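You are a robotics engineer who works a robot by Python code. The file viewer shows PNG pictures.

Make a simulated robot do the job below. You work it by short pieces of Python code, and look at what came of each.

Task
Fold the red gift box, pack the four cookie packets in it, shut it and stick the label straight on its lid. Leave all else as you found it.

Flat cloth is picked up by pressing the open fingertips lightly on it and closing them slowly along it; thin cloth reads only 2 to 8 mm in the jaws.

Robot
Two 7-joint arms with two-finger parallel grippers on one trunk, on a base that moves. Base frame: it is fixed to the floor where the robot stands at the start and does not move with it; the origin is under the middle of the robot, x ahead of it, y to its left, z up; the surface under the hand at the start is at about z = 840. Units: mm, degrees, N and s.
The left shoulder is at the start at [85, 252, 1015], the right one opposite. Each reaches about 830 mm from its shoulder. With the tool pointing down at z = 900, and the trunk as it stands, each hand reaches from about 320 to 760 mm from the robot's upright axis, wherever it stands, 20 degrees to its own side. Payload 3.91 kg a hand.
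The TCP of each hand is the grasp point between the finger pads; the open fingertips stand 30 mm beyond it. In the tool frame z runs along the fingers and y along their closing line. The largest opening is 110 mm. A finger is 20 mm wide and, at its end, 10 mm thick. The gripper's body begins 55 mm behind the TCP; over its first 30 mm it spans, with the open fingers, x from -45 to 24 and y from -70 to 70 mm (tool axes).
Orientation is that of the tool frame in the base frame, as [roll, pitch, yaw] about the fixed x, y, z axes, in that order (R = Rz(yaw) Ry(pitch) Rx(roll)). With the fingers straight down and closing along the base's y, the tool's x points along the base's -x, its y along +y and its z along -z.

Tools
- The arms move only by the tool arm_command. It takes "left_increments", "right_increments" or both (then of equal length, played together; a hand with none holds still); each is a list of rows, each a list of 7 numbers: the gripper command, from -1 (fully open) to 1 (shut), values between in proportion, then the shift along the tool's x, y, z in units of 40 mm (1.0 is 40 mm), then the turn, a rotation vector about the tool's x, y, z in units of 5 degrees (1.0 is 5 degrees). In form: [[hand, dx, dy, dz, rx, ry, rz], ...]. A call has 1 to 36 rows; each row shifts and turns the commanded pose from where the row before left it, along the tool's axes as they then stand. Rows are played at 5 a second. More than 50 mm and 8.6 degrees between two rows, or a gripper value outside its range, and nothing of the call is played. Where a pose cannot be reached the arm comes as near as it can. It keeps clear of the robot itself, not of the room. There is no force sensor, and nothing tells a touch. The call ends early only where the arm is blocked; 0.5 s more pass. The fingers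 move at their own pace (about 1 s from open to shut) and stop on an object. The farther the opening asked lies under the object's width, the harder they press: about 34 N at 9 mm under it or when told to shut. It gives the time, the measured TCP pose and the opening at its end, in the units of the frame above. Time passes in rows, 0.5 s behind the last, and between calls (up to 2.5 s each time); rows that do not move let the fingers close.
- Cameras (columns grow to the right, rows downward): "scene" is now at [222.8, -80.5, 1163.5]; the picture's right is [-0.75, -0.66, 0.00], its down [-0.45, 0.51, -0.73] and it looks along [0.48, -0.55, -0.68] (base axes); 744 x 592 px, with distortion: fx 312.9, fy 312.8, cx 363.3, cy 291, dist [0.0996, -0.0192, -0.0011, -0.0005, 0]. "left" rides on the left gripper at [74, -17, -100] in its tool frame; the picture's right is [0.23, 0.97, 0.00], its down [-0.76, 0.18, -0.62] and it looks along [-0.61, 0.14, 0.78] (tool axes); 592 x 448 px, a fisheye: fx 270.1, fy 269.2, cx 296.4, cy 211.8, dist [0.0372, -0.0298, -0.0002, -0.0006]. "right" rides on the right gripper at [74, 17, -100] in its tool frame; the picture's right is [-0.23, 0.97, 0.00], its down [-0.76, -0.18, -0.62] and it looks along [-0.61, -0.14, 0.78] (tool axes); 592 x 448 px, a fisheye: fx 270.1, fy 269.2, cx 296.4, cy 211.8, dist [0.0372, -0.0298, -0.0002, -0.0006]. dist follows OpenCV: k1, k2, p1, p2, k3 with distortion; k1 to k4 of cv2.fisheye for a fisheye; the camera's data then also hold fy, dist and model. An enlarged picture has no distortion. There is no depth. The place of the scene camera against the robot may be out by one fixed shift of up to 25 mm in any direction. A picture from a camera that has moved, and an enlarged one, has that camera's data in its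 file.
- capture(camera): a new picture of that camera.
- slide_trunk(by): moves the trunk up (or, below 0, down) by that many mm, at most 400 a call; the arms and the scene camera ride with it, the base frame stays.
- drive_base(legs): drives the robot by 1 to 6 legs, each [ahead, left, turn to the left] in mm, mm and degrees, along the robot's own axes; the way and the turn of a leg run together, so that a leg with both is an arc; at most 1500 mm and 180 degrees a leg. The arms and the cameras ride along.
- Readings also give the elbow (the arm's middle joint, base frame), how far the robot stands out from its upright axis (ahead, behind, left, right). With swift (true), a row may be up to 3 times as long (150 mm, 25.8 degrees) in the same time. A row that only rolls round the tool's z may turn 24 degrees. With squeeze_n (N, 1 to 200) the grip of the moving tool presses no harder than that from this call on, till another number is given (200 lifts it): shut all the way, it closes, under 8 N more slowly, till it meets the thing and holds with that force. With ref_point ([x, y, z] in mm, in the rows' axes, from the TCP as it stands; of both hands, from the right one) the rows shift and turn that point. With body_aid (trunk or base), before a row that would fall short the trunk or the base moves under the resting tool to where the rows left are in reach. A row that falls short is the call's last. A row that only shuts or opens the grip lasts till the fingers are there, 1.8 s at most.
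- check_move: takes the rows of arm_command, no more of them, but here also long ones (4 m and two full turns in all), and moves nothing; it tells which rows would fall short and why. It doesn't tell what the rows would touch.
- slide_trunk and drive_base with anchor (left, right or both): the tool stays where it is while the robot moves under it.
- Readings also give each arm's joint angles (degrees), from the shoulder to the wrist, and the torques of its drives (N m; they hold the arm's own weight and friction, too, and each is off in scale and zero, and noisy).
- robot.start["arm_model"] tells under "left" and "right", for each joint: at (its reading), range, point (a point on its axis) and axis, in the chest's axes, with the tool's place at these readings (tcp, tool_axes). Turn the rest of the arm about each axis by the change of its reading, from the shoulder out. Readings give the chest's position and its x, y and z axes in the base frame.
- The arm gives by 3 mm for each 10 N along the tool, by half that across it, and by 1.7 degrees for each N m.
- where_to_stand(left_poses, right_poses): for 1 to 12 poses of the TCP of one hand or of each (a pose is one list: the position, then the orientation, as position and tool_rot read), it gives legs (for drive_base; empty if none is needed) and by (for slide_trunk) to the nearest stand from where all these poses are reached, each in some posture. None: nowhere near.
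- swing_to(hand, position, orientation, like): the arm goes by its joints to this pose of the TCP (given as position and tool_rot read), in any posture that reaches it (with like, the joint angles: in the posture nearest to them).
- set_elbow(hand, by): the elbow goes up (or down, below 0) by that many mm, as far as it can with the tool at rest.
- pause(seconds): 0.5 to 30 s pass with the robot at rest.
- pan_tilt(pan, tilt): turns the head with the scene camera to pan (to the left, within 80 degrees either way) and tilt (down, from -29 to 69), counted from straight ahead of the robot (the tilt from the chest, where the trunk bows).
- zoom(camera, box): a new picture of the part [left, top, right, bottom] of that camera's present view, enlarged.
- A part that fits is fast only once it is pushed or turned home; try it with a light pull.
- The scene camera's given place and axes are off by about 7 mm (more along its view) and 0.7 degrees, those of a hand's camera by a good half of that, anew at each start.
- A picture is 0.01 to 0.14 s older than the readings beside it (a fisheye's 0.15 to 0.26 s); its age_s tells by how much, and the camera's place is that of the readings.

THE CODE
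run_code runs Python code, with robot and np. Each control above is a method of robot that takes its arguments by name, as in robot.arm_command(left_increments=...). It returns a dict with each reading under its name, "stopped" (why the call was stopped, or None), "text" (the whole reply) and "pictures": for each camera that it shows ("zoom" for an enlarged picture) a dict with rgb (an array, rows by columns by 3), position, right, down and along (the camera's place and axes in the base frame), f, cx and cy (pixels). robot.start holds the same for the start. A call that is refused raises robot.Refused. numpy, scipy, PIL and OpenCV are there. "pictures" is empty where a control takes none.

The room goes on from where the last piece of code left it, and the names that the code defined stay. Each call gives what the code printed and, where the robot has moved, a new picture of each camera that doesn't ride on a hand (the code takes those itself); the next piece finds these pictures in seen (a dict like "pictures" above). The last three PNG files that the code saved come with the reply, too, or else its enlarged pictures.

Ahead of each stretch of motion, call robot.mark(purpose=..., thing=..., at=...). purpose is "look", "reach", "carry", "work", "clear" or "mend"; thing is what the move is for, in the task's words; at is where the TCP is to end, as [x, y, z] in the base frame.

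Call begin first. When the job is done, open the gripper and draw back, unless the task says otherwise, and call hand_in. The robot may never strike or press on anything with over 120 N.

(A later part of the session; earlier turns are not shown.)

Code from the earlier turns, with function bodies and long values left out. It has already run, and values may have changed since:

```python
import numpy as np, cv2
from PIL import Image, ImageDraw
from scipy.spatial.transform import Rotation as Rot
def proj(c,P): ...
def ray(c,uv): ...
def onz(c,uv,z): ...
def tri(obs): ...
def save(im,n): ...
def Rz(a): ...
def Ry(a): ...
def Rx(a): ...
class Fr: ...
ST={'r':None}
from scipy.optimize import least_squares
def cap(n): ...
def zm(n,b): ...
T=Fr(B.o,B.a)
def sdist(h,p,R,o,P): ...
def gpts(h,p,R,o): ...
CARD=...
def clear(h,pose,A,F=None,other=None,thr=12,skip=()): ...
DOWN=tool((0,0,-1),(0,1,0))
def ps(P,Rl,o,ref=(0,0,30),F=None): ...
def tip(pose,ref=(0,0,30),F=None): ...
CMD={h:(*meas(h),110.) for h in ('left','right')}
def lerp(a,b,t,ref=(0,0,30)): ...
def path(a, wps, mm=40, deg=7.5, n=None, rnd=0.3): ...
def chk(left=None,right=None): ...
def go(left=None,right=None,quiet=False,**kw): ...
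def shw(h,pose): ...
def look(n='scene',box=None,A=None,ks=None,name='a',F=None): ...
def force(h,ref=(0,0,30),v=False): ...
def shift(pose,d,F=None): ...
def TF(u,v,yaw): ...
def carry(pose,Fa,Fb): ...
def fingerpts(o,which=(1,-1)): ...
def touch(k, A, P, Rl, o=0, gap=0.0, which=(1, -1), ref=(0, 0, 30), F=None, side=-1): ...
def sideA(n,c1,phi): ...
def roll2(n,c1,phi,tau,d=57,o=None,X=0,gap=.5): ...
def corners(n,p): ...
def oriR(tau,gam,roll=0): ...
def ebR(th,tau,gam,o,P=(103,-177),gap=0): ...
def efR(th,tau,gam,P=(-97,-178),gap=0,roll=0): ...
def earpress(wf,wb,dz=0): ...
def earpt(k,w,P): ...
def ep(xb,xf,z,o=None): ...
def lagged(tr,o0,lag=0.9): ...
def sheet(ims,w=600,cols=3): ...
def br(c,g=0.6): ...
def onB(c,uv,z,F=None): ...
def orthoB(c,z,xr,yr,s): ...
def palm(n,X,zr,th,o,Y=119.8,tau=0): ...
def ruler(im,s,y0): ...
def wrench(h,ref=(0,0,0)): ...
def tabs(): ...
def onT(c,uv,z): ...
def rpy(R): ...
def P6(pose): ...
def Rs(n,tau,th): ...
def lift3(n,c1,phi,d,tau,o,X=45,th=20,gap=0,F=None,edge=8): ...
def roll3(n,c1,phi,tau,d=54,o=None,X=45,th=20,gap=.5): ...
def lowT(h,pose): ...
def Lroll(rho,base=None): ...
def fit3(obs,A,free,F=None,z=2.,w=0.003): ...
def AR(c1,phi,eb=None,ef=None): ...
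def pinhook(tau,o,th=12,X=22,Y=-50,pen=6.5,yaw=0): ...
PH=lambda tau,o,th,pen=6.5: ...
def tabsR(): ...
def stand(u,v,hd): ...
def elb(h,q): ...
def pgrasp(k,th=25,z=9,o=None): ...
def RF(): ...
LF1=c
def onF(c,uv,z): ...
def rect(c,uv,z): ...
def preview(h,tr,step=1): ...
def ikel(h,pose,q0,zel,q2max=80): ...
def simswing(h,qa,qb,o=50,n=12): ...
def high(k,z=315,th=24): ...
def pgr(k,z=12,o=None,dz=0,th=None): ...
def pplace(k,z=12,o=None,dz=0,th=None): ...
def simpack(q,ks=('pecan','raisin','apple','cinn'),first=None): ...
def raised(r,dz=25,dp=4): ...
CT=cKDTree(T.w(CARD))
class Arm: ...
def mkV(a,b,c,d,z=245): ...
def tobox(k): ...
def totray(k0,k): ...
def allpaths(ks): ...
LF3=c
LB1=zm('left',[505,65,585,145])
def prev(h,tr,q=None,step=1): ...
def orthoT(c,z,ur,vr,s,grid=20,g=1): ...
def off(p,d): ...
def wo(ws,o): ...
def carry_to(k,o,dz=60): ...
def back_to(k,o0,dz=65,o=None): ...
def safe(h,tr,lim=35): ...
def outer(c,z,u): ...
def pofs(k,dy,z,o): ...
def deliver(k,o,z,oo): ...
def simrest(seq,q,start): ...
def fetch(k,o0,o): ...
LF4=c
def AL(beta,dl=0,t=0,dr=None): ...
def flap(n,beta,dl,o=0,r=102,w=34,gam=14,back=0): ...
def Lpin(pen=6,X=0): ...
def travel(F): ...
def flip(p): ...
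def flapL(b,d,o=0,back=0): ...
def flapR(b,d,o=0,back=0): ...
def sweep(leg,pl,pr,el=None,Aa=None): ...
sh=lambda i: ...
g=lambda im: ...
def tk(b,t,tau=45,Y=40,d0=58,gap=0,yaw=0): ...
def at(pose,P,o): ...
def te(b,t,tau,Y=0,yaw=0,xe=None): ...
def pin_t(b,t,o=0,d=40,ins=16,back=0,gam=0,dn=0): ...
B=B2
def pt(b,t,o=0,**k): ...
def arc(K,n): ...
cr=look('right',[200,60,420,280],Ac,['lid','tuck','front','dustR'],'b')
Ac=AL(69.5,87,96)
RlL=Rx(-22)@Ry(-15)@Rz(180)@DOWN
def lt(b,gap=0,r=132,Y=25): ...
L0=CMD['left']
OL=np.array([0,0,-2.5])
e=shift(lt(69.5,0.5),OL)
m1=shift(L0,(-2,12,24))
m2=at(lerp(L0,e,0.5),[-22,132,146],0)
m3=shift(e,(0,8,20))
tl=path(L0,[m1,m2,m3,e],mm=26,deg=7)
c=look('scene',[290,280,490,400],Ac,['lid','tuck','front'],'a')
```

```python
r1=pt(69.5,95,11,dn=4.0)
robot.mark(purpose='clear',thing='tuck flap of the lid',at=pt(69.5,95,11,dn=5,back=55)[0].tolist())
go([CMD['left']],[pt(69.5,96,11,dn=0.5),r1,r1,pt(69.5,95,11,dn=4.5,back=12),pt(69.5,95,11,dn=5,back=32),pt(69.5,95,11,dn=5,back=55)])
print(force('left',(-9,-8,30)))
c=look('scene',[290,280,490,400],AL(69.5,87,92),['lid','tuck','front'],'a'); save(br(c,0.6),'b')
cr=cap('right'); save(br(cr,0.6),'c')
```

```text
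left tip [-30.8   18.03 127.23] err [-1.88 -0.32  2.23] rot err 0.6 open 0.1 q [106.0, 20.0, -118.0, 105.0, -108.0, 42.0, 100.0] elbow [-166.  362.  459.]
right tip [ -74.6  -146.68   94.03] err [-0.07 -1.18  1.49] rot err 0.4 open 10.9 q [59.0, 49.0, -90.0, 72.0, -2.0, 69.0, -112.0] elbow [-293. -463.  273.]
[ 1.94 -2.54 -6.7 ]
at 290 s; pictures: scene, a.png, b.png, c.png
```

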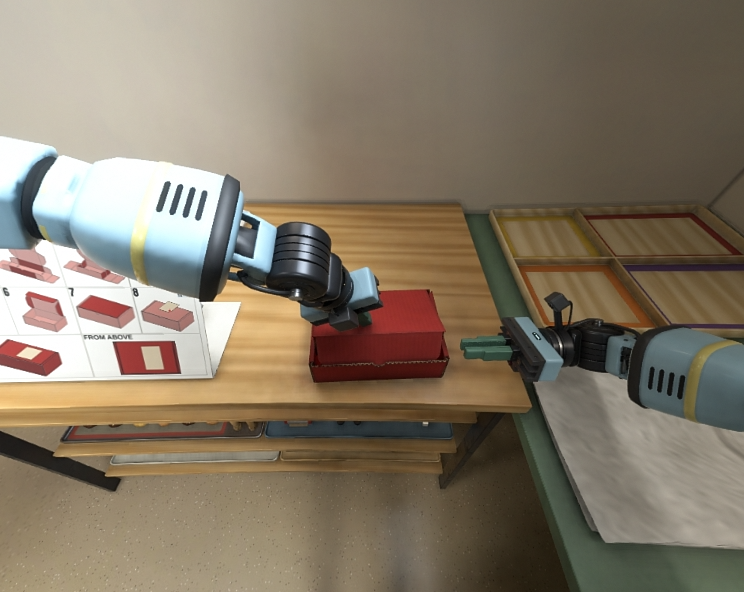

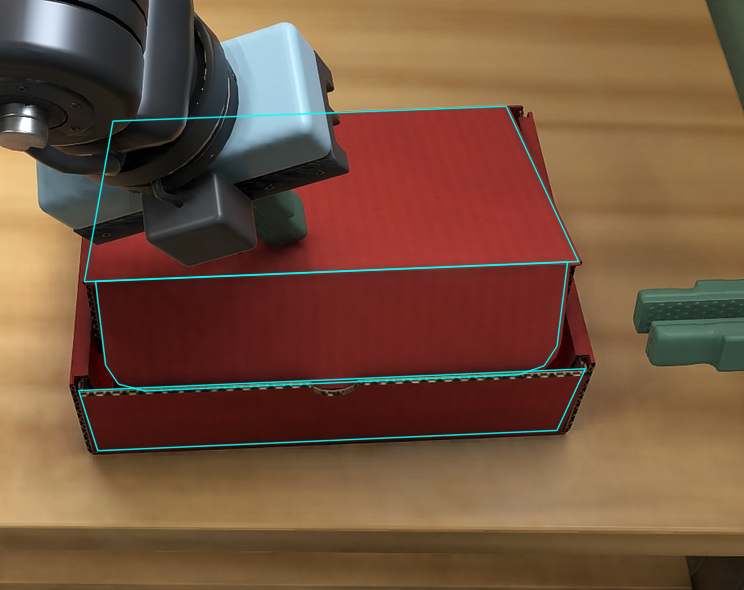

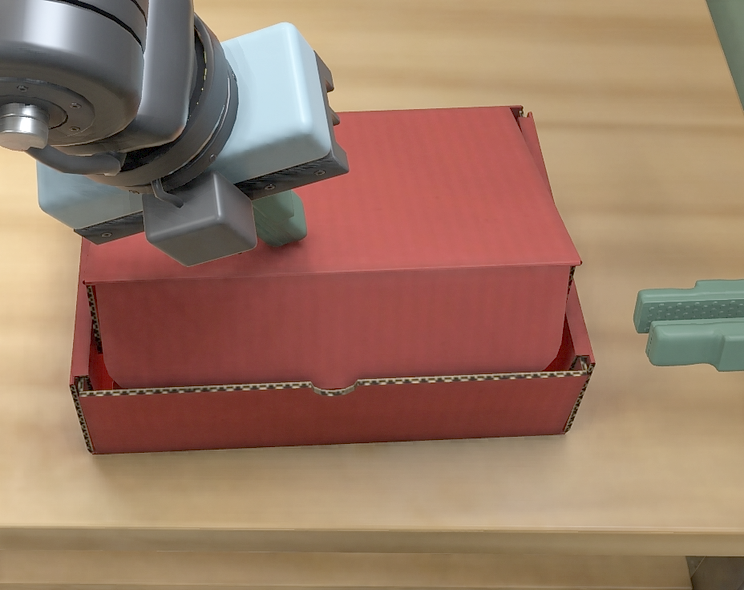

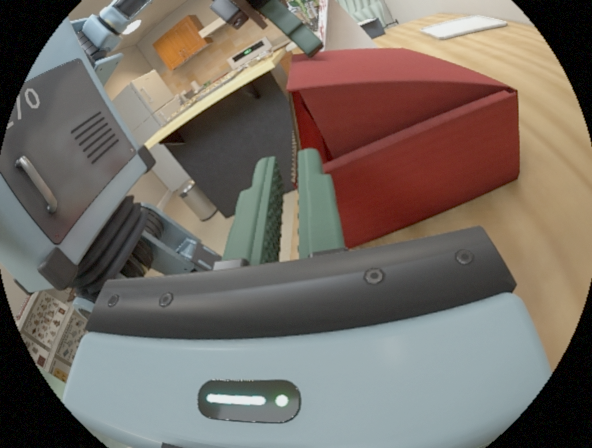

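```python
robot.mark(purpose='work',thing='lid of the gift box',at=lt(90)[0].tolist())
go([shift(lt(b),OL) for b in (72,75,78.5,82,85,87.5)],[CMD['right']])
print(force('left',(-9,-8,30)))
Ac=AL(87.5,87,86)
c=look('scene',[290,280,490,400],Ac,['lid','front'],'a'); save(br(c,0.6),'b')
cr=zm('right',[260,30,540,260]); save(br(cr,0.6),'c')
```

```text
left tip [-37.65  16.54  87.45] err [ 0.28 -1.76  3.53] rot err 0.7 open 0.1 q [102.0, 19.0, -120.0, 104.0, -115.0, 40.0, 105.0] elbow [-163.  358.  436.]
right tip [ -74.99 -146.76   94.04] err [-0.46 -1.26  1.49] rot err 0.4 open 10.9 q [59.0, 49.0, -90.0, 73.0, -2.0, 69.0, -112.0] elbow [-293. -463.  273.]
[ 0.65 -2.18 -6.01]
at 292 s; pictures: scene, a.png, b.png, c.png
```

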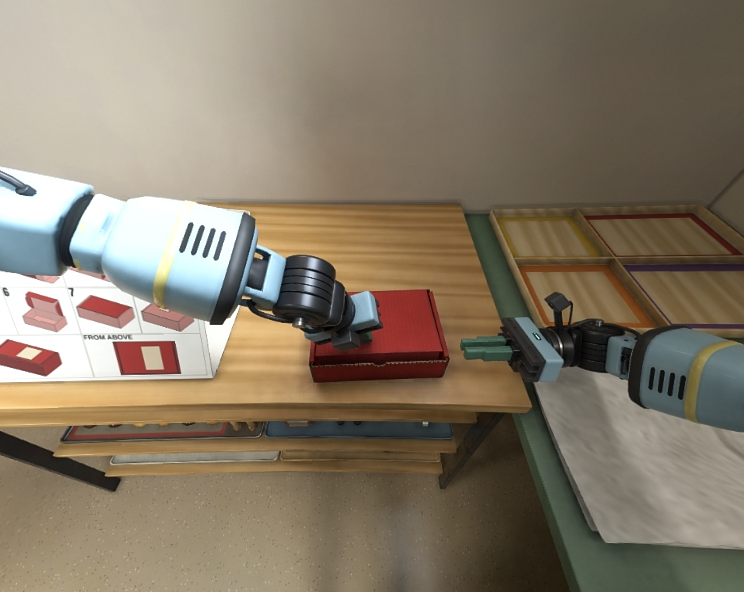

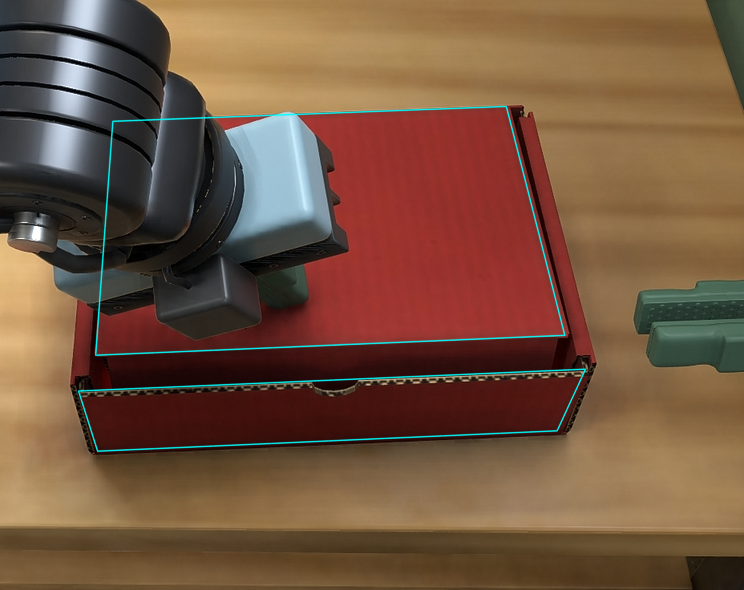

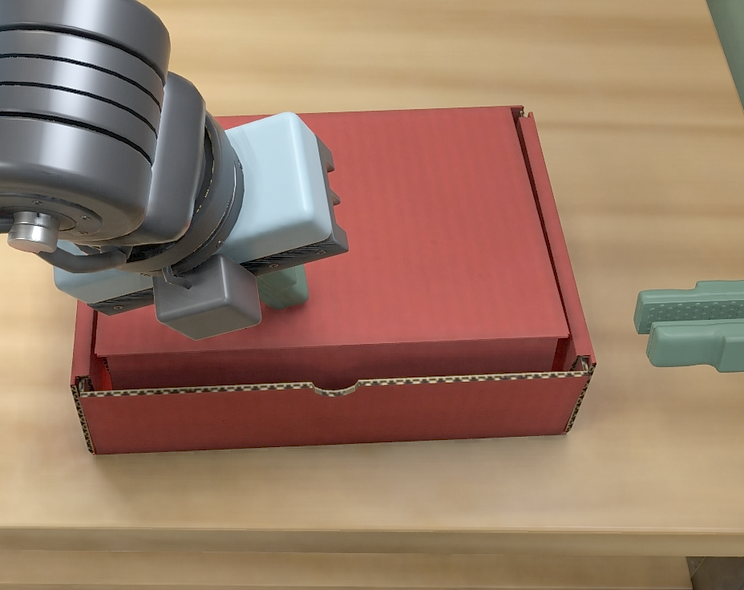

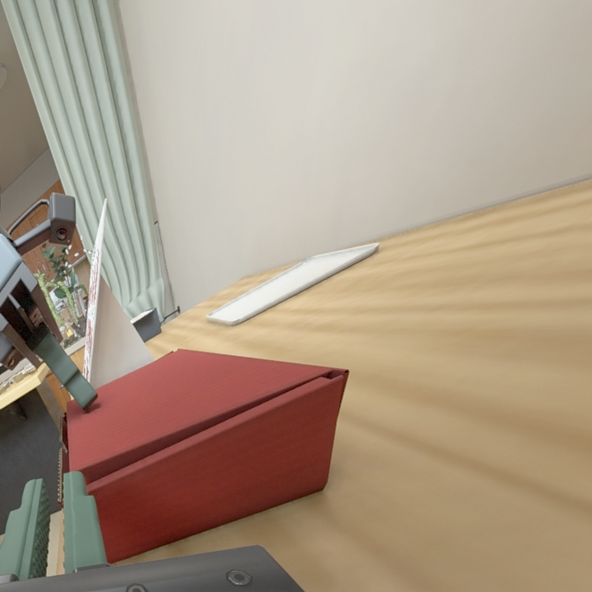

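```python
go([shift(lt(b),OL+[dx,0,-1]) for b,dx in ((89.5,-1),(91,-2),(92,-3))],[CMD['right']])
print(force('left',(-9,-8,30)))
Ac=AL(91.5,87,86)
c=look('scene',[290,280,490,400],Ac,['lid','front'],'a'); save(br(c,0.6),'b')
cr=zm('right',[260,50,540,260]); save(br(cr,0.6),'c')
```

```text
left tip [-40.31  17.82  76.56] err [ 0.73 -0.5   4.07] rot err 0.7 open 0.1 q [100.0, 19.0, -121.0, 104.0, -117.0, 40.0, 106.0] elbow [-164.  360.  424.]
right tip [ -74.69 -146.7    94.24] err [-0.17 -1.2   1.69] rot err 0.4 open 10.9 q [59.0, 49.0, -90.0, 73.0, -2.0, 69.0, -112.0] elbow [-293. -463.  273.]
[-1.01 -1.57 -8.98]
at 293 s; pictures: scene, a.png, b.png, c.png
```

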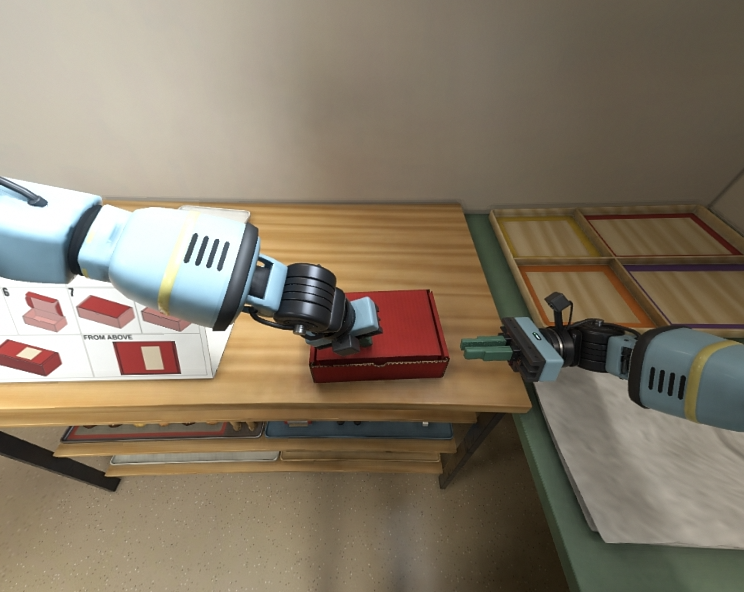

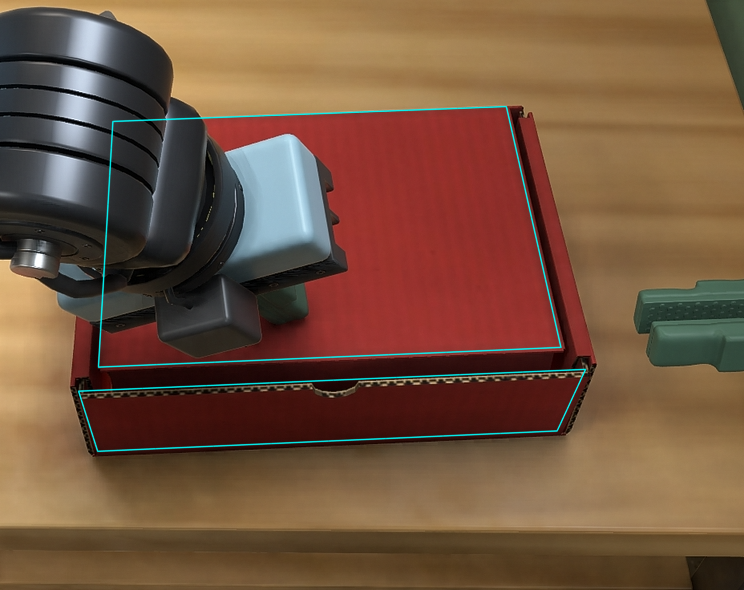

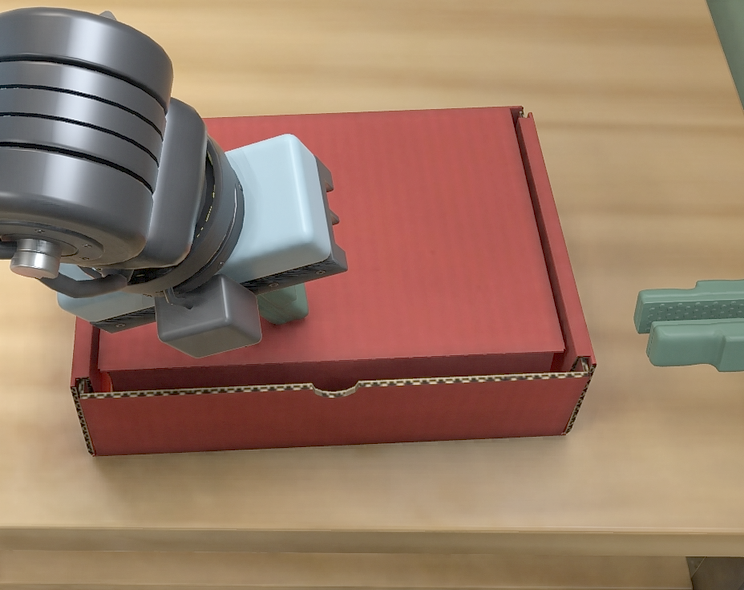

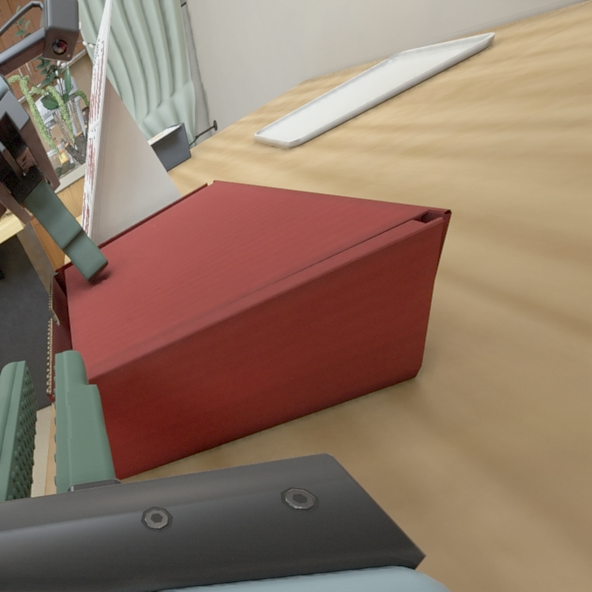

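```python
RS=zm('right',[325,60,385,120])
save(br(RS,0.7),'a'); save(br(LB1,0.8),'b'); save(br(LF3,0.8),'c')
for n,c_ in (('RS',RS),('LB1',LB1),('LF3',LF3),('LF1',LF1),('LF4',LF4)): print(n,T.l(c_['position']).round(),c_['rgb'].shape,round(c_['f']))
```

```text
RS [ -27. -274.  159.] (592, 592, 3) 1996
LB1 [ 37. 320. 423.] (592, 592, 3) 324
LF3 [ 37. 320. 423.] (448, 592, 3) 270
LF1 [-240.  329.  396.] (448, 592, 3) 270
LF4 [249. 536. 196.] (448, 592, 3) 270
at 293 s; pictures: a.png, b.png, c.png
```

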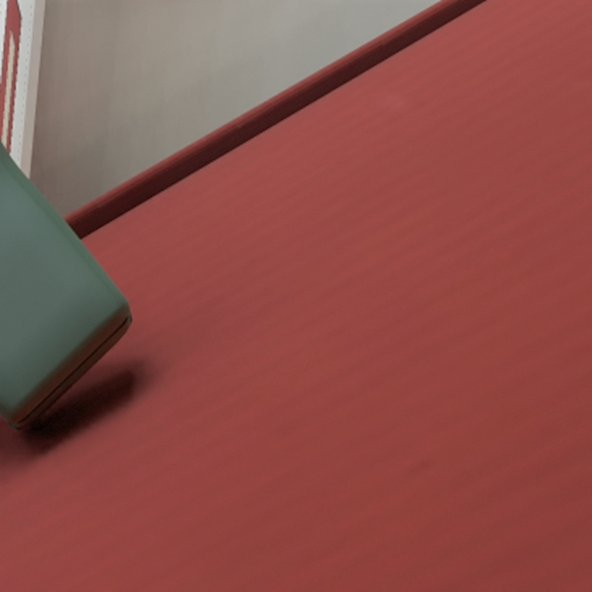

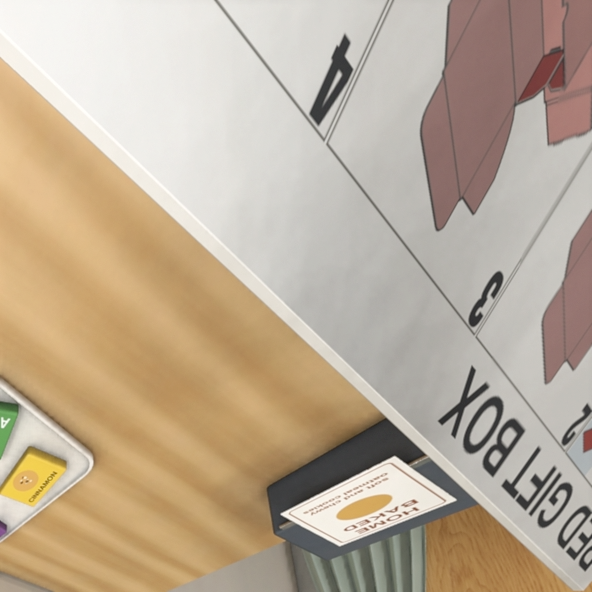

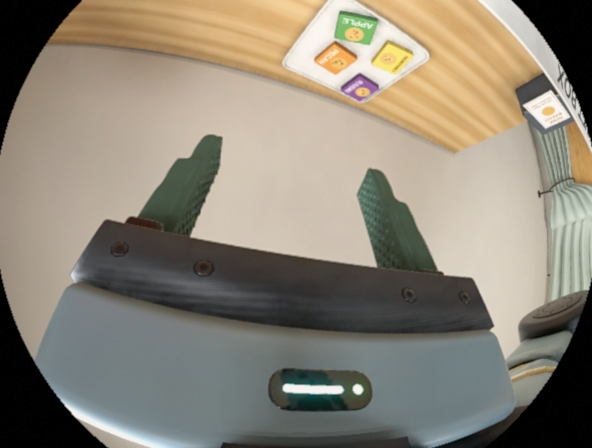

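```python
cr0=cap('right'); uv=proj(cr0,T.w([[170,850,50]]))[0]; print(uv)
RS=zm('right',[uv[0]-25,uv[1]-25,uv[0]+25,uv[1]+25]); save(br(RS,0.7),'a')
save(br(LF4,0.8),'b'); save(br(LF1,0.8),'c')
for z in (60,80,100,120):
    print(z,[T.l(onz(LB1,u,T.o[2]+z)).round().tolist() for u in [(280,515),(393,457),(456,499),(340,546)]])
```

```text
[368.91  26.8 ]
60 [[[203.0, 821.0, 60.0]], [[124.0, 816.0, 60.0]], [[117.0, 933.0, 60.0]], [[196.0, 940.0, 60.0]]]
80 [[[194.0, 794.0, 80.0]], [[119.0, 789.0, 80.0]], [[113.0, 900.0, 80.0]], [[187.0, 906.0, 80.0]]]
100 [[[184.0, 766.0, 100.0]], [[114.0, 761.0, 100.0]], [[108.0, 866.0, 100.0]], [[179.0, 872.0, 100.0]]]
120 [[[175.0, 738.0, 120.0]], [[109.0, 734.0, 120.0]], [[104.0, 832.0, 120.0]], [[170.0, 838.0, 120.0]]]
at 293 s; pictures: a.png, b.png, c.png
```

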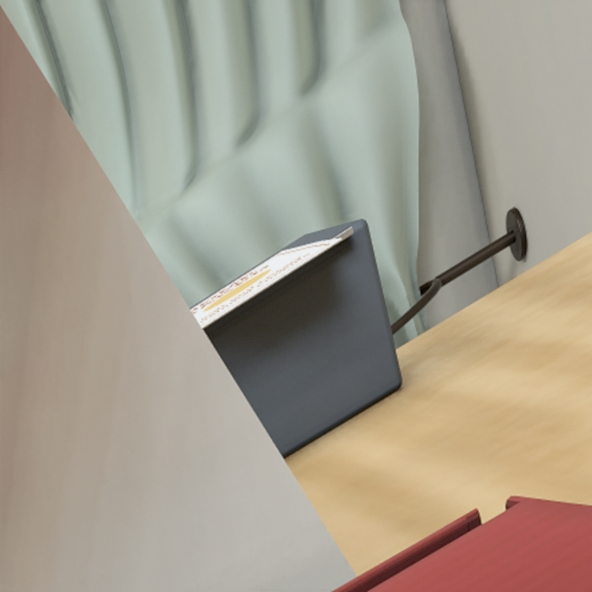

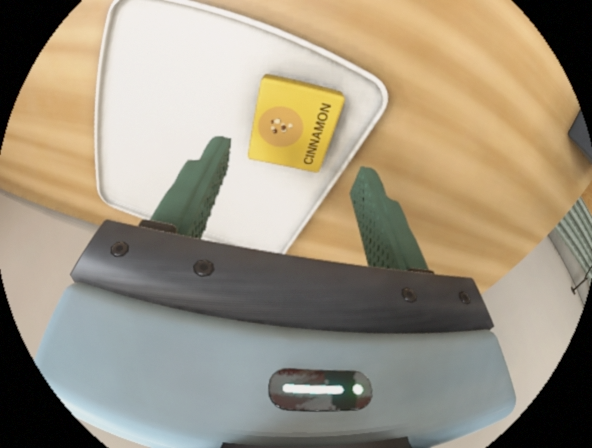

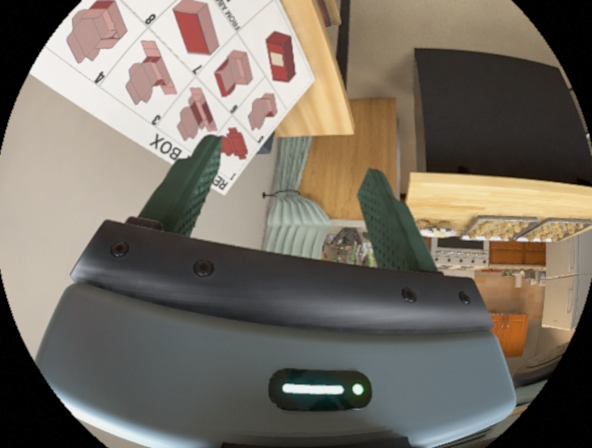

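```python
print('label corner',T.l(tri((LB1,(280,515)),(RS,(352,229)))[0]) if False else '')
def tri2(obs):
    M=np.zeros((3,3)); b=np.zeros(3)
    for c_,uv in obs:
        d=ray(c_,uv)[0]; P=np.eye(3)-np.outer(d,d); M+=P; b+=P@c_['position']
    X=np.linalg.solve(M,b); return X,[round(float(np.linalg.norm(np.cross(X-c_['position'],ray(c_,uv)[0]))),1) for c_,uv in obs]
for nm,o in [('label far free corner',[(LB1,(280,515)),(RS,(352,228))]),('stand bottom',[(LB1,(268,489)),(RS,(402,385))]),('stand top',[(LB1,(273,532)),(RS,(364,220))])]:
    X,e=tri2(o); print(nm,T.l(X).round(1),e)
print('stand bottom on table',T.l(onz(LB1,(268,489),T.o[2])).round(),T.l(onz(LB1,(386,421),T.o[2])).round(),T.l(onz(RS,(402,385),T.o[2])).round(),T.l(onz(RS,(286,456),T.o[2])).round())
im=Image.fromarray(br(LB1,0.8)).crop((250,400,490,580)).resize((960,720),Image.LANCZOS); im.save('a.png')
RS2=zm('right',[uv[0]-14,uv[1]-12,uv[0]+12,uv[1]+14]); save(br(RS2,0.7),'b')
```

```text
label corner 
label far free corner [201.2 802.8  73.5] [4.5, 4.5]
stand bottom [218.7 842.8  -1.8] [2.3, 2.3]
stand top [215.8 830.9  71.8] [2.0, 2.0]
stand bottom on table [[216. 841.   0.]] [[126. 835.   0.]] [[219. 833.   0.]] [[157. 827.   0.]]
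at 293 s; pictures: a.png, b.png
```

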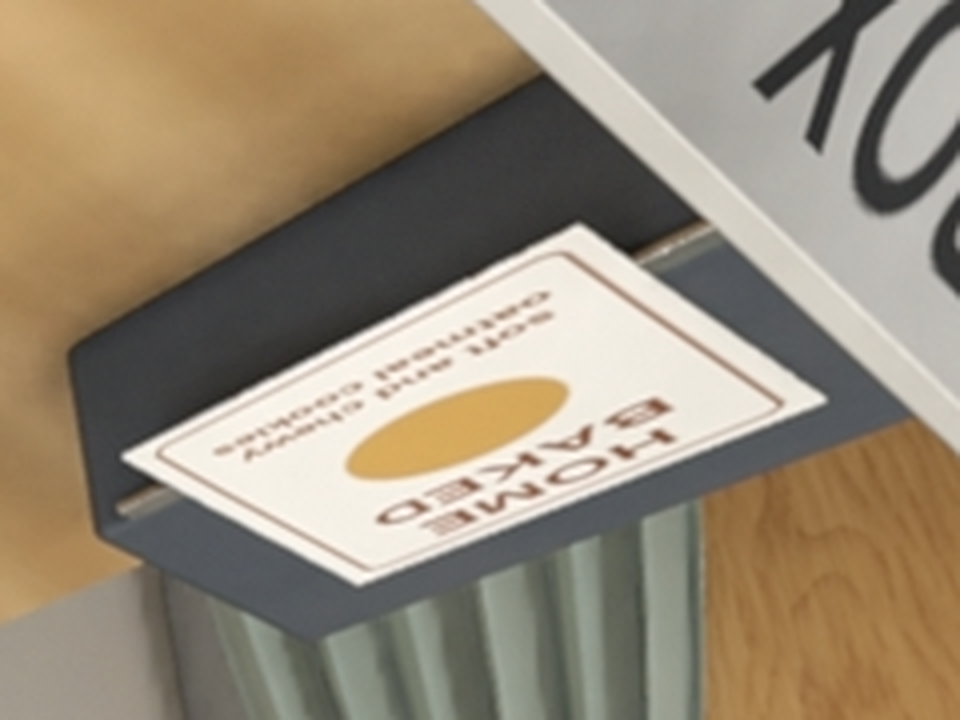

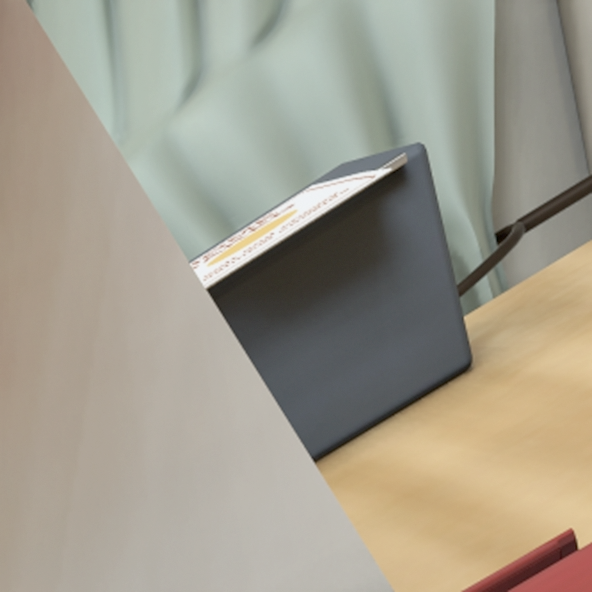

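```python
r=ST['r']; print([k for k in r if k not in('pictures','text')]); print(r['text'][-900:])
C=T.l(T.w(CARD)); print(CARD.min(0),CARD.max(0)); print(T.l(cap('scene')['position']))
```

```text
['stopped', 'clock', 'left_position', 'left_tool_rot', 'left_opening', 'left_joint angles', 'left_joint torques', 'left_elbow', 'right_position', 'right_tool_rot', 'right_opening', 'right_joint angles', 'right_joint torques', 'right_elbow', "left joints allow a turn about the tool's z of", "right joints allow a turn about the tool's z of", 'trunk travel left (down, up)', 'robot x, y, heading', 'stands out', 'chest position', 'chest axes', 'head pan, tilt']
ft_tool_rot: [157.0, -14.5, -6.3]
left_opening: 0.1
left_joint angles: [100.1, 19.0, -120.6, 103.8, -117.3, 40.1, 105.7]
left_joint torques: [15.0, 1.12, 2.78, 0.82, 0.22, -0.34, -0.27]
left_elbow: [397.7, 22.0, 1264.3]
right_position: [349.9, -522.6, 934.8]
right_tool_rot: [-89.7, -74.8, -12.5]
right_opening: 10.9
right_joint angles: [58.8, 49.3, -89.7, 72.7, -1.9, 68.7, -111.7]
right_joint torques: [16.09, 5.81, 4.73, 1.71, 0.88, 0.56, -0.05]
right_elbow: [59.1, -738.7, 1113.5]
left joints allow a turn about the tool's z of: [310.0, -130.0]
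right joints allow a turn about the tool's z of: [310.0, -80.0]
trunk travel left (down, up): [-515.0, -1.0]
robot x, y, heading: [-1.5, -221.9, -14.9]
stands out: [495.0, 280.0, 405.0, 548.0]
chest position: [-19.2, -217.2, 1263.2]
chest axes: [[0.9604, -0.2538, -0.1147], [0.2555, 0.9668, 0.0], [0.1109, -0.0293, 0.9934]]
head pan, tilt: [0.1, 48.0]
[-87. 312.   0.] [105. 744. 262.]
[-365.57   18.46  572.19]
at 293 s; pictures: none, as the robot has not moved
```

```python
LB=TF(160,800,94)
HOR=np.c_[(0,-1,0),(0,0,-1),(1,0,0)].astype(float)   # fingers along +X, closing vertically, camera on the right
def gl(X=22,Y=-4,z=73,yaw=15,pitch=5,o=24,back=0,F=None):
    Rl=Rz(yaw)@Ry(pitch)@HOR; return ps(np.array([X,Y,z])-Rl[:,2]*back,Rl,o,F=F or LB)
print(np.linalg.det(HOR))
TRAY=T.w([[u,v,14] for u in np.linspace(260,480,12) for v in np.linspace(390,610,12)])
for yaw in (0,10,20): g=gl(yaw=yaw); print(yaw,{k:round(v) for k,v in sdist('right',*g,T.w(CARD)).items()},'table',T.l(gpts('right',*g))[:,2].min().round())
r0=ST['r']; q0=np.array(r0['right_joint angles'])
for (u,v,hd) in [(-380,290,50),(-380,330,50),(-380,360,55),(-380,380,45),(-380,400,60),(-380,440,50)]:
    rv=stand(u,v,hd); am=Arm('right',rv); F=TF(u,v,hd)
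    a=carry(shift(CMD['right'],(0,0,120)),RF(),F)
    for yaw in (10,20):
        tr=path(a,[gl(z=150,back=330,yaw=yaw),gl(back=90,yaw=yaw),gl(yaw=yaw)],mm=40); o=am.run(q0,tr)
        ST['r']=rv; s=shw('right',tr[-1]); ST['r']=r0
        print(u,v,hd,yaw,'shw',round(s),'end',o[-1][0].round().astype(int).tolist(),'e',round(o[-1][1]),'clr',round(min(x[2] for x in o[-8:])),'elb',o[-1][4].round(),'start tip',tip(a,F=T).round())
```

```text
1.0
0 {'f+': 86, 'f-': 111, 'F+': 71, 'F-': 103, 'body': 44, 'hous': 54, 'wrist': 49, 'cam': 133} table 22.0
10 {'f+': 89, 'f-': 113, 'F+': 80, 'F-': 109, 'body': 59, 'hous': 62, 'wrist': 67, 'cam': 152} table 22.0
20 {'f+': 92, 'f-': 115, 'F+': 87, 'F-': 114, 'body': 75, 'hous': 73, 'wrist': 90, 'cam': 169} table 22.0
-380 290 50 10 shw 706 end [68, 4, -79, 11, 3, 41, -31] e 51 clr -58 elb [  0. 361. 267.] start tip [ 17. 500. 213.]
-380 290 50 20 shw 736 end [73, 4, -118, 11, 39, 47, -31] e 72 clr -57 elb [  5. 360. 272.] start tip [ 17. 500. 213.]
-380 330 50 10 shw 680 end [68, 7, -96, 11, 22, 47, -34] e 30 clr -58 elb [ 17. 384. 263.] start tip [ 17. 540. 213.]
-380 330 50 20 shw 710 end [70, 18, -92, 26, 12, 45, -32] e 191 clr -57 elb [ 11. 343. 213.] start tip [ 17. 540. 213.]
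-380 360 55 10 shw 642 end [66, 16, -97, 16, 26, 53, -37] e 0 clr -47 elb [ 42. 411. 253.] start tip [ -3. 603. 213.]
-380 360 55 20 shw 672 end [68, 16, -99, 14, 21, 59, -32] e 26 clr -57 elb [ 60. 401. 266.] start tip [ -3. 603. 213.]
-380 380 45 10 shw 668 end [69, 5, -115, 11, 39, 53, -35] e 19 clr -61 elb [  6. 408. 257.] start tip [ 33. 554. 213.]
-380 380 45 20 shw 698 end [71, 11, -106, 19, 23, 57, -31] e 241 clr -58 elb [ 84. 358. 338.] start tip [ 33. 554. 213.]
-380 400 60 10 shw 601 end [63, 41, -92, 52, 34, 40, -51] e 0 clr -28 elb [120. 376. 269.] start tip [-26. 675. 213.]
-380 400 60 20 shw 631 end [65, 33, -96, 33, 23, 58, -38] e 0 clr -40 elb [ 99. 416. 264.] start tip [-26. 675. 213.]
-380 440 50 10 shw 614 end [66, 30, -95, 45, 26, 44, -44] e 0 clr -40 elb [ 89. 386. 263.] start tip [ 17. 650. 213.]
-380 440 50 20 shw 645 end [66, 14, -98, 8, 18, 72, -32] e 4 clr -56 elb [ 54. 443. 255.] start tip [ 17. 650. 213.]
at 293 s; pictures: none, as the robot has not moved
```

```python
def armclr(am,q):
    p,R,P,Ax=am.fk(q); S=np.vstack([np.linspace(P[1],P[3],12),np.linspace(P[3],P[5],12)]); return CT.query(S)[0].min()-62,T.l(P[3])
import time
for (u,v,hd) in [(-380,440,62),(-380,500,62),(-380,560,62),(-380,500,75),(-380,560,50),(-380,620,50)]:
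    rv=stand(u,v,hd); am=Arm('right',rv)
    for yaw,pitch in ((0,6),(10,6),(10,15)):
        g=gl(yaw=yaw,pitch=pitch); ST['r']=rv
        try:
            out=[]
            for ze in (280,330,380,430):
                q,e=ikel('right',g,np.array([70,50,-100,70,30,50,-50.]),T.o[2]+ze,q2max=140); cc,el=armclr(am,q); out.append((round(cc),int(el[2]),round(e)))
            s=shw('right',g)
        finally: ST['r']=r0
        print(u,v,hd,'|',yaw,pitch,'shw',round(s),out,q.round().astype(int).tolist())
```

```text
-380 440 62 | 0 6 shw 544 [(34, 363, 2), (34, 363, 2), (34, 364, 3), (34, 364, 3)] [90, 42, -147, 76, 100, 54, -88]
-380 440 62 | 10 6 shw 571 [(42, 355, 3), (42, 355, 3), (42, 355, 3), (42, 356, 3)] [88, 41, -147, 67, 84, 57, -73]
-380 440 62 | 10 15 shw 554 [(53, 381, 2), (53, 381, 2), (54, 381, 2), (54, 381, 3)] [93, 44, -147, 73, 79, 44, -71]
-380 500 62 | 0 6 shw 515 [(45, 370, 2), (45, 370, 2), (45, 370, 2), (45, 370, 2)] [90, 51, -147, 85, 95, 56, -92]
-380 500 62 | 10 6 shw 543 [(56, 365, 2), (56, 365, 2), (57, 366, 2), (57, 366, 3)] [89, 50, -147, 76, 79, 58, -78]
-380 500 62 | 10 15 shw 525 [(65, 388, 2), (65, 388, 2), (65, 389, 2), (65, 389, 2)] [95, 53, -147, 82, 75, 44, -76]
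-380 560 62 | 0 6 shw 493 [(51, 373, 2), (51, 373, 2), (51, 374, 2), (51, 374, 2)] [90, 61, -147, 91, 88, 56, -94]
-380 560 62 | 10 6 shw 521 [(63, 371, 2), (63, 371, 2), (63, 372, 2), (63, 372, 2)] [89, 59, -147, 83, 73, 58, -80]
-380 560 62 | 10 15 shw 501 [(69, 392, 1), (69, 392, 2), (69, 392, 2), (69, 392, 2)] [96, 63, -147, 89, 68, 44, -78]
-380 500 75 | 0 6 shw 481 [(59, 377, 2), (59, 377, 2), (59, 377, 2), (59, 377, 2)] [88, 71, -147, 94, 93, 58, -98]
-380 500 75 | 10 6 shw 509 [(69, 376, 2), (69, 376, 2), (69, 376, 2), (69, 376, 2)] [88, 70, -147, 87, 78, 59, -85]
-380 500 75 | 10 15 shw 489 [(80, 393, 1), (80, 393, 1), (80, 393, 1), (80, 393, 1)] [95, 75, -147, 92, 73, 43, -83]
-380 560 50 | 0 6 shw 528 [(29, 366, 2), (29, 366, 2), (29, 367, 2), (29, 367, 3)] [90, 43, -147, 81, 88, 55, -86]
-380 560 50 | 10 6 shw 557 [(37, 360, 2), (37, 360, 3), (37, 360, 3), (37, 360, 3)] [89, 41, -147, 72, 73, 59, -72]
-380 560 50 | 10 15 shw 539 [(48, 385, 2), (48, 385, 2), (48, 385, 2), (48, 385, 2)] [94, 43, -147, 78, 68, 46, -69]
-380 620 50 | 0 6 shw 508 [(32, 370, 2), (32, 371, 2), (32, 371, 2), (32, 371, 2)] [90, 52, -147, 87, 81, 56, -87]
-380 620 50 | 10 6 shw 537 [(43, 366, 2), (43, 366, 2), (43, 367, 2), (43, 367, 3)] [89, 50, -147, 78, 67, 60, -74]
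-380 620 50 | 10 15 shw 518 [(52, 389, 2), (52, 390, 2), (52, 390, 2), (52, 390, 2)] [95, 53, -147, 84, 62, 47, -71]
at 293 s; pictures: none, as the robot has not moved
```

```python
def ikq3(am,pose,q3,q0):
    idx=[0,1,3,4,5,6]
    def f(x):
        q=np.insert(x,2,q3); p,R,_,_=am.fk(q); return np.r_[p-pose[0],np.degrees(Rot.from_matrix(R.T@pose[1]).as_rotvec())*3]
    s=least_squares(f,np.clip(q0[idx],am.rg[idx,0]+.1,am.rg[idx,1]-.1),bounds=(am.rg[idx,0],am.rg[idx,1])); return np.insert(s.x,2,q3),np.linalg.norm(s.fun)
for (u,v,hd) in [(-380,400,62),(-380,480,62),(-380,560,62),(-380,640,62),(-380,420,75),(-380,520,75)]:
    am=Arm('right',stand(u,v,hd))
    for yaw,pitch in ((10,15),(10,25),(20,25),(10,35)):
        g=gl(yaw=yaw,pitch=pitch); out=[]
        for q3 in (-140,-125,-110,-95):
            q,e=ikq3(am,g,q3,np.array([85,50,-120,80,60,45,-70.])); cc,el=armclr(am,q); out.append((round(cc),int(el[2]))+((round(e),) if e>1 else ()))
        print(u,v,hd,'|',yaw,pitch,out,q.round().astype(int).tolist(),'hand',round(min(sdist('right',*g,T.w(CARD)).values())))
```

```text
-380 400 62 | 10 15 [(42, 360), (35, 340), (19, 319), (1, 297)] [67, 48, -95, 63, 27, 27, -44] hand 68
-380 400 62 | 10 25 [(53, 385), (52, 362), (36, 339), (17, 315)] [71, 49, -95, 68, -1, 19, -15] hand 80
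-380 400 62 | 20 25 [(54, 371), (44, 352), (29, 332), (12, 311)] [72, 45, -95, 56, -7, 35, -14] hand 94
-380 400 62 | 10 35 [(58, 405), (58, 380), (49, 355), (29, 329)] [75, 49, -95, 70, -43, 19, 27] hand 93
-380 480 62 | 10 15 [(61, 375), (50, 354), (35, 334), (20, 314)] [64, 60, -95, 78, 34, 27, -54] hand 68
-380 480 62 | 10 25 [(67, 396), (64, 373), (48, 352), (33, 331)] [68, 62, -95, 83, 8, 17, -27] hand 80
-380 480 62 | 20 25 [(76, 390), (61, 369), (45, 348), (30, 327)] [69, 59, -95, 73, -4, 32, -19] hand 94
-380 480 62 | 10 35 [(69, 415), (68, 389), (58, 366), (42, 343)] [72, 62, -95, 85, -44, 16, 26] hand 93
-380 560 62 | 10 15 [(68, 382), (58, 365), (47, 350), (36, 336)] [59, 71, -95, 88, 38, 31, -60] hand 68
-380 560 62 | 10 25 [(71, 399), (67, 381), (58, 365), (47, 351)] [63, 74, -95, 93, 17, 19, -40] hand 80
-380 560 62 | 20 25 [(82, 397), (68, 379), (56, 362), (44, 347)] [65, 71, -95, 85, 1, 32, -27] hand 94
-380 560 62 | 10 35 [(71, 413), (69, 393), (66, 377), (55, 362)] [68, 74, -95, 96, -34, 14, 13] hand 93
-380 640 62 | 10 15 [(64, 387), (60, 377), (56, 369), (53, 362)] [52, 81, -95, 94, 39, 38, -65] hand 68
-380 640 62 | 10 25 [(64, 398), (61, 390), (59, 383), (57, 378)] [57, 84, -95, 100, 25, 24, -51] hand 80
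-380 640 62 | 20 25 [(81, 398), (73, 387), (67, 378), (61, 371)] [60, 82, -95, 92, 7, 35, -37] hand 94
-380 640 62 | 10 35 [(65, 405), (63, 397), (61, 392), (60, 387)] [63, 86, -95, 104, -14, 16, -11] hand 93
-380 420 75 | 10 15 [(71, 379), (60, 363), (50, 348), (40, 333)] [60, 70, -95, 82, 53, 28, -68] hand 68
-380 420 75 | 10 25 [(77, 398), (71, 380), (61, 364), (51, 349)] [65, 72, -95, 86, 35, 15, -49] hand 80
-380 420 75 | 20 25 [(80, 394), (69, 376), (59, 360), (48, 345)] [66, 70, -95, 77, 10, 28, -29] hand 94
-380 420 75 | 10 35 [(76, 412), (77, 393), (69, 376), (59, 360)] [70, 73, -95, 88, -35, 10, 21] hand 93
-380 520 75 | 10 15 [(76, 387), (71, 379), (67, 372), (63, 367)] [51, 83, -95, 94, 58, 36, -77] hand 68
-380 520 75 | 10 25 [(79, 398), (79, 392), (76, 387), (73, 383)] [56, 86, -95, 99, 49, 21, -67] hand 80
-380 520 75 | 20 25 [(83, 398), (77, 389), (73, 383), (69, 377)] [58, 84, -95, 91, 21, 30, -44] hand 94
-380 520 75 | 10 35 [(78, 403), (77, 398), (77, 395), (77, 392)] [62, 87, -95, 102, 5, 9, -22] hand 93
at 293 s; pictures: none, as the robot has not moved
```

```python
r0=ST['r']; F0=RF(); FA=TF(-470,330,30); FB=TF(-385,620,65)
print(T.l(F0.o),F0.a-T.a)
GY,GP=16,22
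hiR=gl(z=215,yaw=GY,pitch=GP,back=70,o=28); Rt=carry(hiR,FB,F0)
Lt=at(CMD['left'],[-105,110,215],0)
tl=path(CMD['left'],[shift(CMD['left'],(0,0,45)),Lt],mm=35)
tr=path(CMD['right'],[Rt],mm=40)
print(len(tl),len(tr),tip(Rt,F=T).round())
aR=Arm('right',r0); aL=Arm('left',r0)
oR=aR.run(np.array(r0['right_joint angles']),tr); oL=aL.run(np.array(r0['left_joint angles']),tl); qR=oR[-1][0]; qL=oL[-1][0]
print('R',qR.round(),oR[-1][4].round(),max(x[1] for x in oR),'L',qL.round(),oL[-1][4].round(),min(x[2] for x in oL))
Ash=AL(91,88,86)
print([clear('right',a,Ash,thr=25) for a in tr]); print([clear('left',a,Ash,thr=10) for a in tl])
def arcF(Fa,Fb,t):
    d=Fa.l(Fb.o)[:2]; a=np.radians(Fb.a-Fa.a) or 1e-6
    V=lambda th:np.array([[np.sin(th),-(1-np.cos(th))],[1-np.cos(th),np.sin(th)]])/a
    leg=np.linalg.solve(V(a),d); return Fr(Fa.w([*(V(a*t)@leg),0]),Fa.a+np.degrees(a)*t),[float(leg[0]),float(leg[1]),float(Fb.a-Fa.a)]
def simdrive(Fs,pl,pr,qL,qR,Fref):
    for Fa,Fb in zip(Fs[:-1],Fs[1:]):
        for t in np.linspace(0,1,6)[1:]:
            F=arcF(Fa,Fb,t)[0]; uv=T.l(F.o); rv=stand(uv[0],uv[1],F.a-T.a); l=carry(pl,Fref,F); r_=carry(pr,Fref,F)
            cR,eR=armclr(Arm('right',rv),qR); cL,eL=armclr(Arm('left',rv),qL)
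            print(uv[:2].round(),round(F.a-T.a),'R',tip(r_,F=T).round(),round(min(sdist('right',*r_,T.w(CARD)).values())),round(cR),eR.round(),'L',tip(l,F=T).round(),round(min(sdist('left',*l,T.w(CARD)).values())),round(cL),eL.round())
simdrive([F0,FA,FB],Lt,Rt,qL,qR,F0)
am=Arm('right',stand(-385,620,65)); t3=path(hiR,[gl(yaw=GY,pitch=GP,back=60,o=28),gl(yaw=GY,pitch=GP,o=28)],mm=30)
for a,x in zip(t3,am.run(qR,t3)): print(tip(a,F=T).round(),x[0].round().astype(int).tolist(),round(x[2]),x[4].round())
chk(tl,tr)
```

```text
[-486.05   20.59    0.  ] 0.1999999999999993
6 13 [-116. -435.  241.]
R [ 56. 107. -78. 108.   2.  39. -19.] [-530. -558.  470.] 2.7421097219576342e-06 L [ 121.   40. -118.  131. -103.   48.  101.] [-232.  467.  519.] 180.1005392954366
[[], [], [], [], [], [], [], [], [], [], [], [], []]
[[], [], [], [], [], []]
[-470.   81.] 6 R [ -54. -333.  241.] 641 644 [-454. -499.  470.] L [-109.  205.  215.] 140 224 [-264.  551.  519.]
[-460.  143.] 12 R [  -4. -226.  241.] 529 576 [-384. -433.  470.] L [-114.  304.  215.] 124 232 [-304.  632.  519.]
[-457.  206.] 18 R [  35. -114.  241.] 415 514 [-321. -359.  470.] L [-130.  401.  215.] 137 251 [-352.  708.  519.]
[-460.  268.] 24 R [ 63.   1. 241.] 299 448 [-267. -279.  470.] L [-155.  497.  215.] 158 277 [-408.  779.  519.]
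[-470.  330.] 30 R [ 78. 119. 241.] 182 335 [-221. -194.  470.] L [-190.  589.  215.] 188 311 [-472.  843.  519.]
[-439.  383.] 37 R [130. 240. 241.] 85 221 [-127. -107.  470.] L [-193.  674.  215.] 191 317 [-503.  892.  519.]
[-415.  439.] 44 R [168. 367. 241.] 65 128 [-46.  -9. 470.] L [-206.  758.  215.] 203 331 [-540.  937.  519.]
[-397.  498.] 51 R [189. 497. 241.] 90 91 [ 23.  98. 470.] L [-229.  840.  215.] 243 362 [-583.  977.  519.]
[-388.  559.] 58 R [195. 629. 241.] 107 103 [ 79. 213. 470.] L [-262.  919.  215.] 302 408 [-630. 1011.  519.]
[-385.  620.] 65 R [185. 761. 241.] 108 121 [120. 334. 470.] L [-304.  993.  215.] 375 465 [-681. 1040.  519.]
[184. 763. 213.] [57, 104, -82, 106, 5, 39, -24] 109 [127. 342. 457.]
[183. 765. 184.] [58, 101, -86, 104, 8, 38, -30] 99 [134. 351. 445.]
[183. 766. 155.] [58, 98, -90, 102, 11, 38, -35] 91 [141. 362. 432.]
[182. 768. 127.] [57, 95, -93, 99, 15, 39, -41] 83 [147. 375. 418.]
[179. 776.  99.] [57, 91, -96, 95, 19, 39, -46] 77 [154. 390. 402.]
[172. 797.  84.] [57, 87, -96, 94, 21, 37, -48] 73 [159. 407. 388.]
[162. 822.  73.] [57, 83, -96, 93, 22, 34, -49] 63 [162. 424. 374.]
13 rows: every row is in reach
at 293 s; pictures: scene
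```

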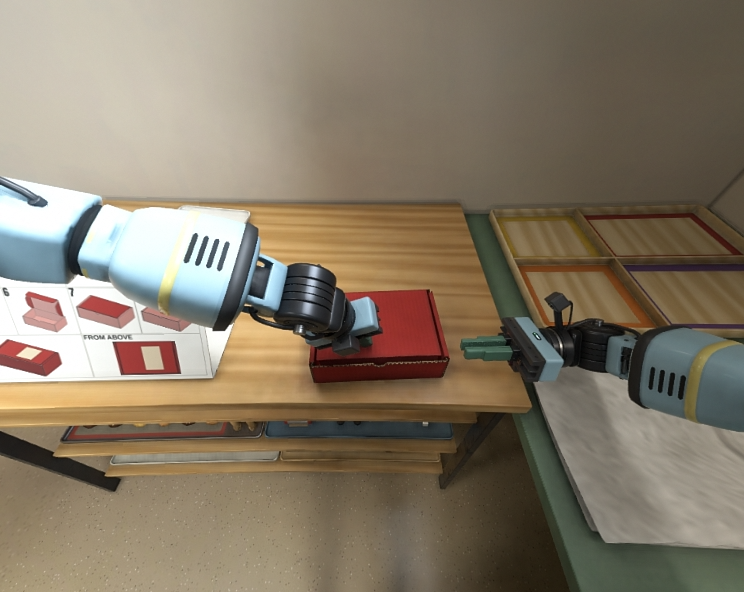

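```python
robot.mark(purpose='clear',thing='lid of the gift box',at=Lt[0].tolist())
tl=path(CMD['left'],[shift(CMD['left'],(0,0,45)),Lt],mm=35,n=9)
go(tl,tr)
c=look('scene',[290,270,470,400],AL(91,87,86),['lid','front'],'a'); save(br(c,0.6),'b'); SB=c
cl=cap('left'); save(cl['rgb'],'c')
```

```text
left tip [-104.15  111.24  219.25] err [0.65 1.39 4.13] rot err 0.7 open 0.1 q [120.0, 40.0, -118.0, 131.0, -103.0, 48.0, 100.0] elbow [-237.  467.  519.]
right tip [-135.67 -429.3   244.01] err [0.44 0.92 2.54] rot err 0.5 open 27.7 q [57.0, 107.0, -78.0, 108.0, 2.0, 39.0, -19.0] elbow [-533. -555.  470.]
at 297 s; pictures: scene, a.png, b.png, c.png
```

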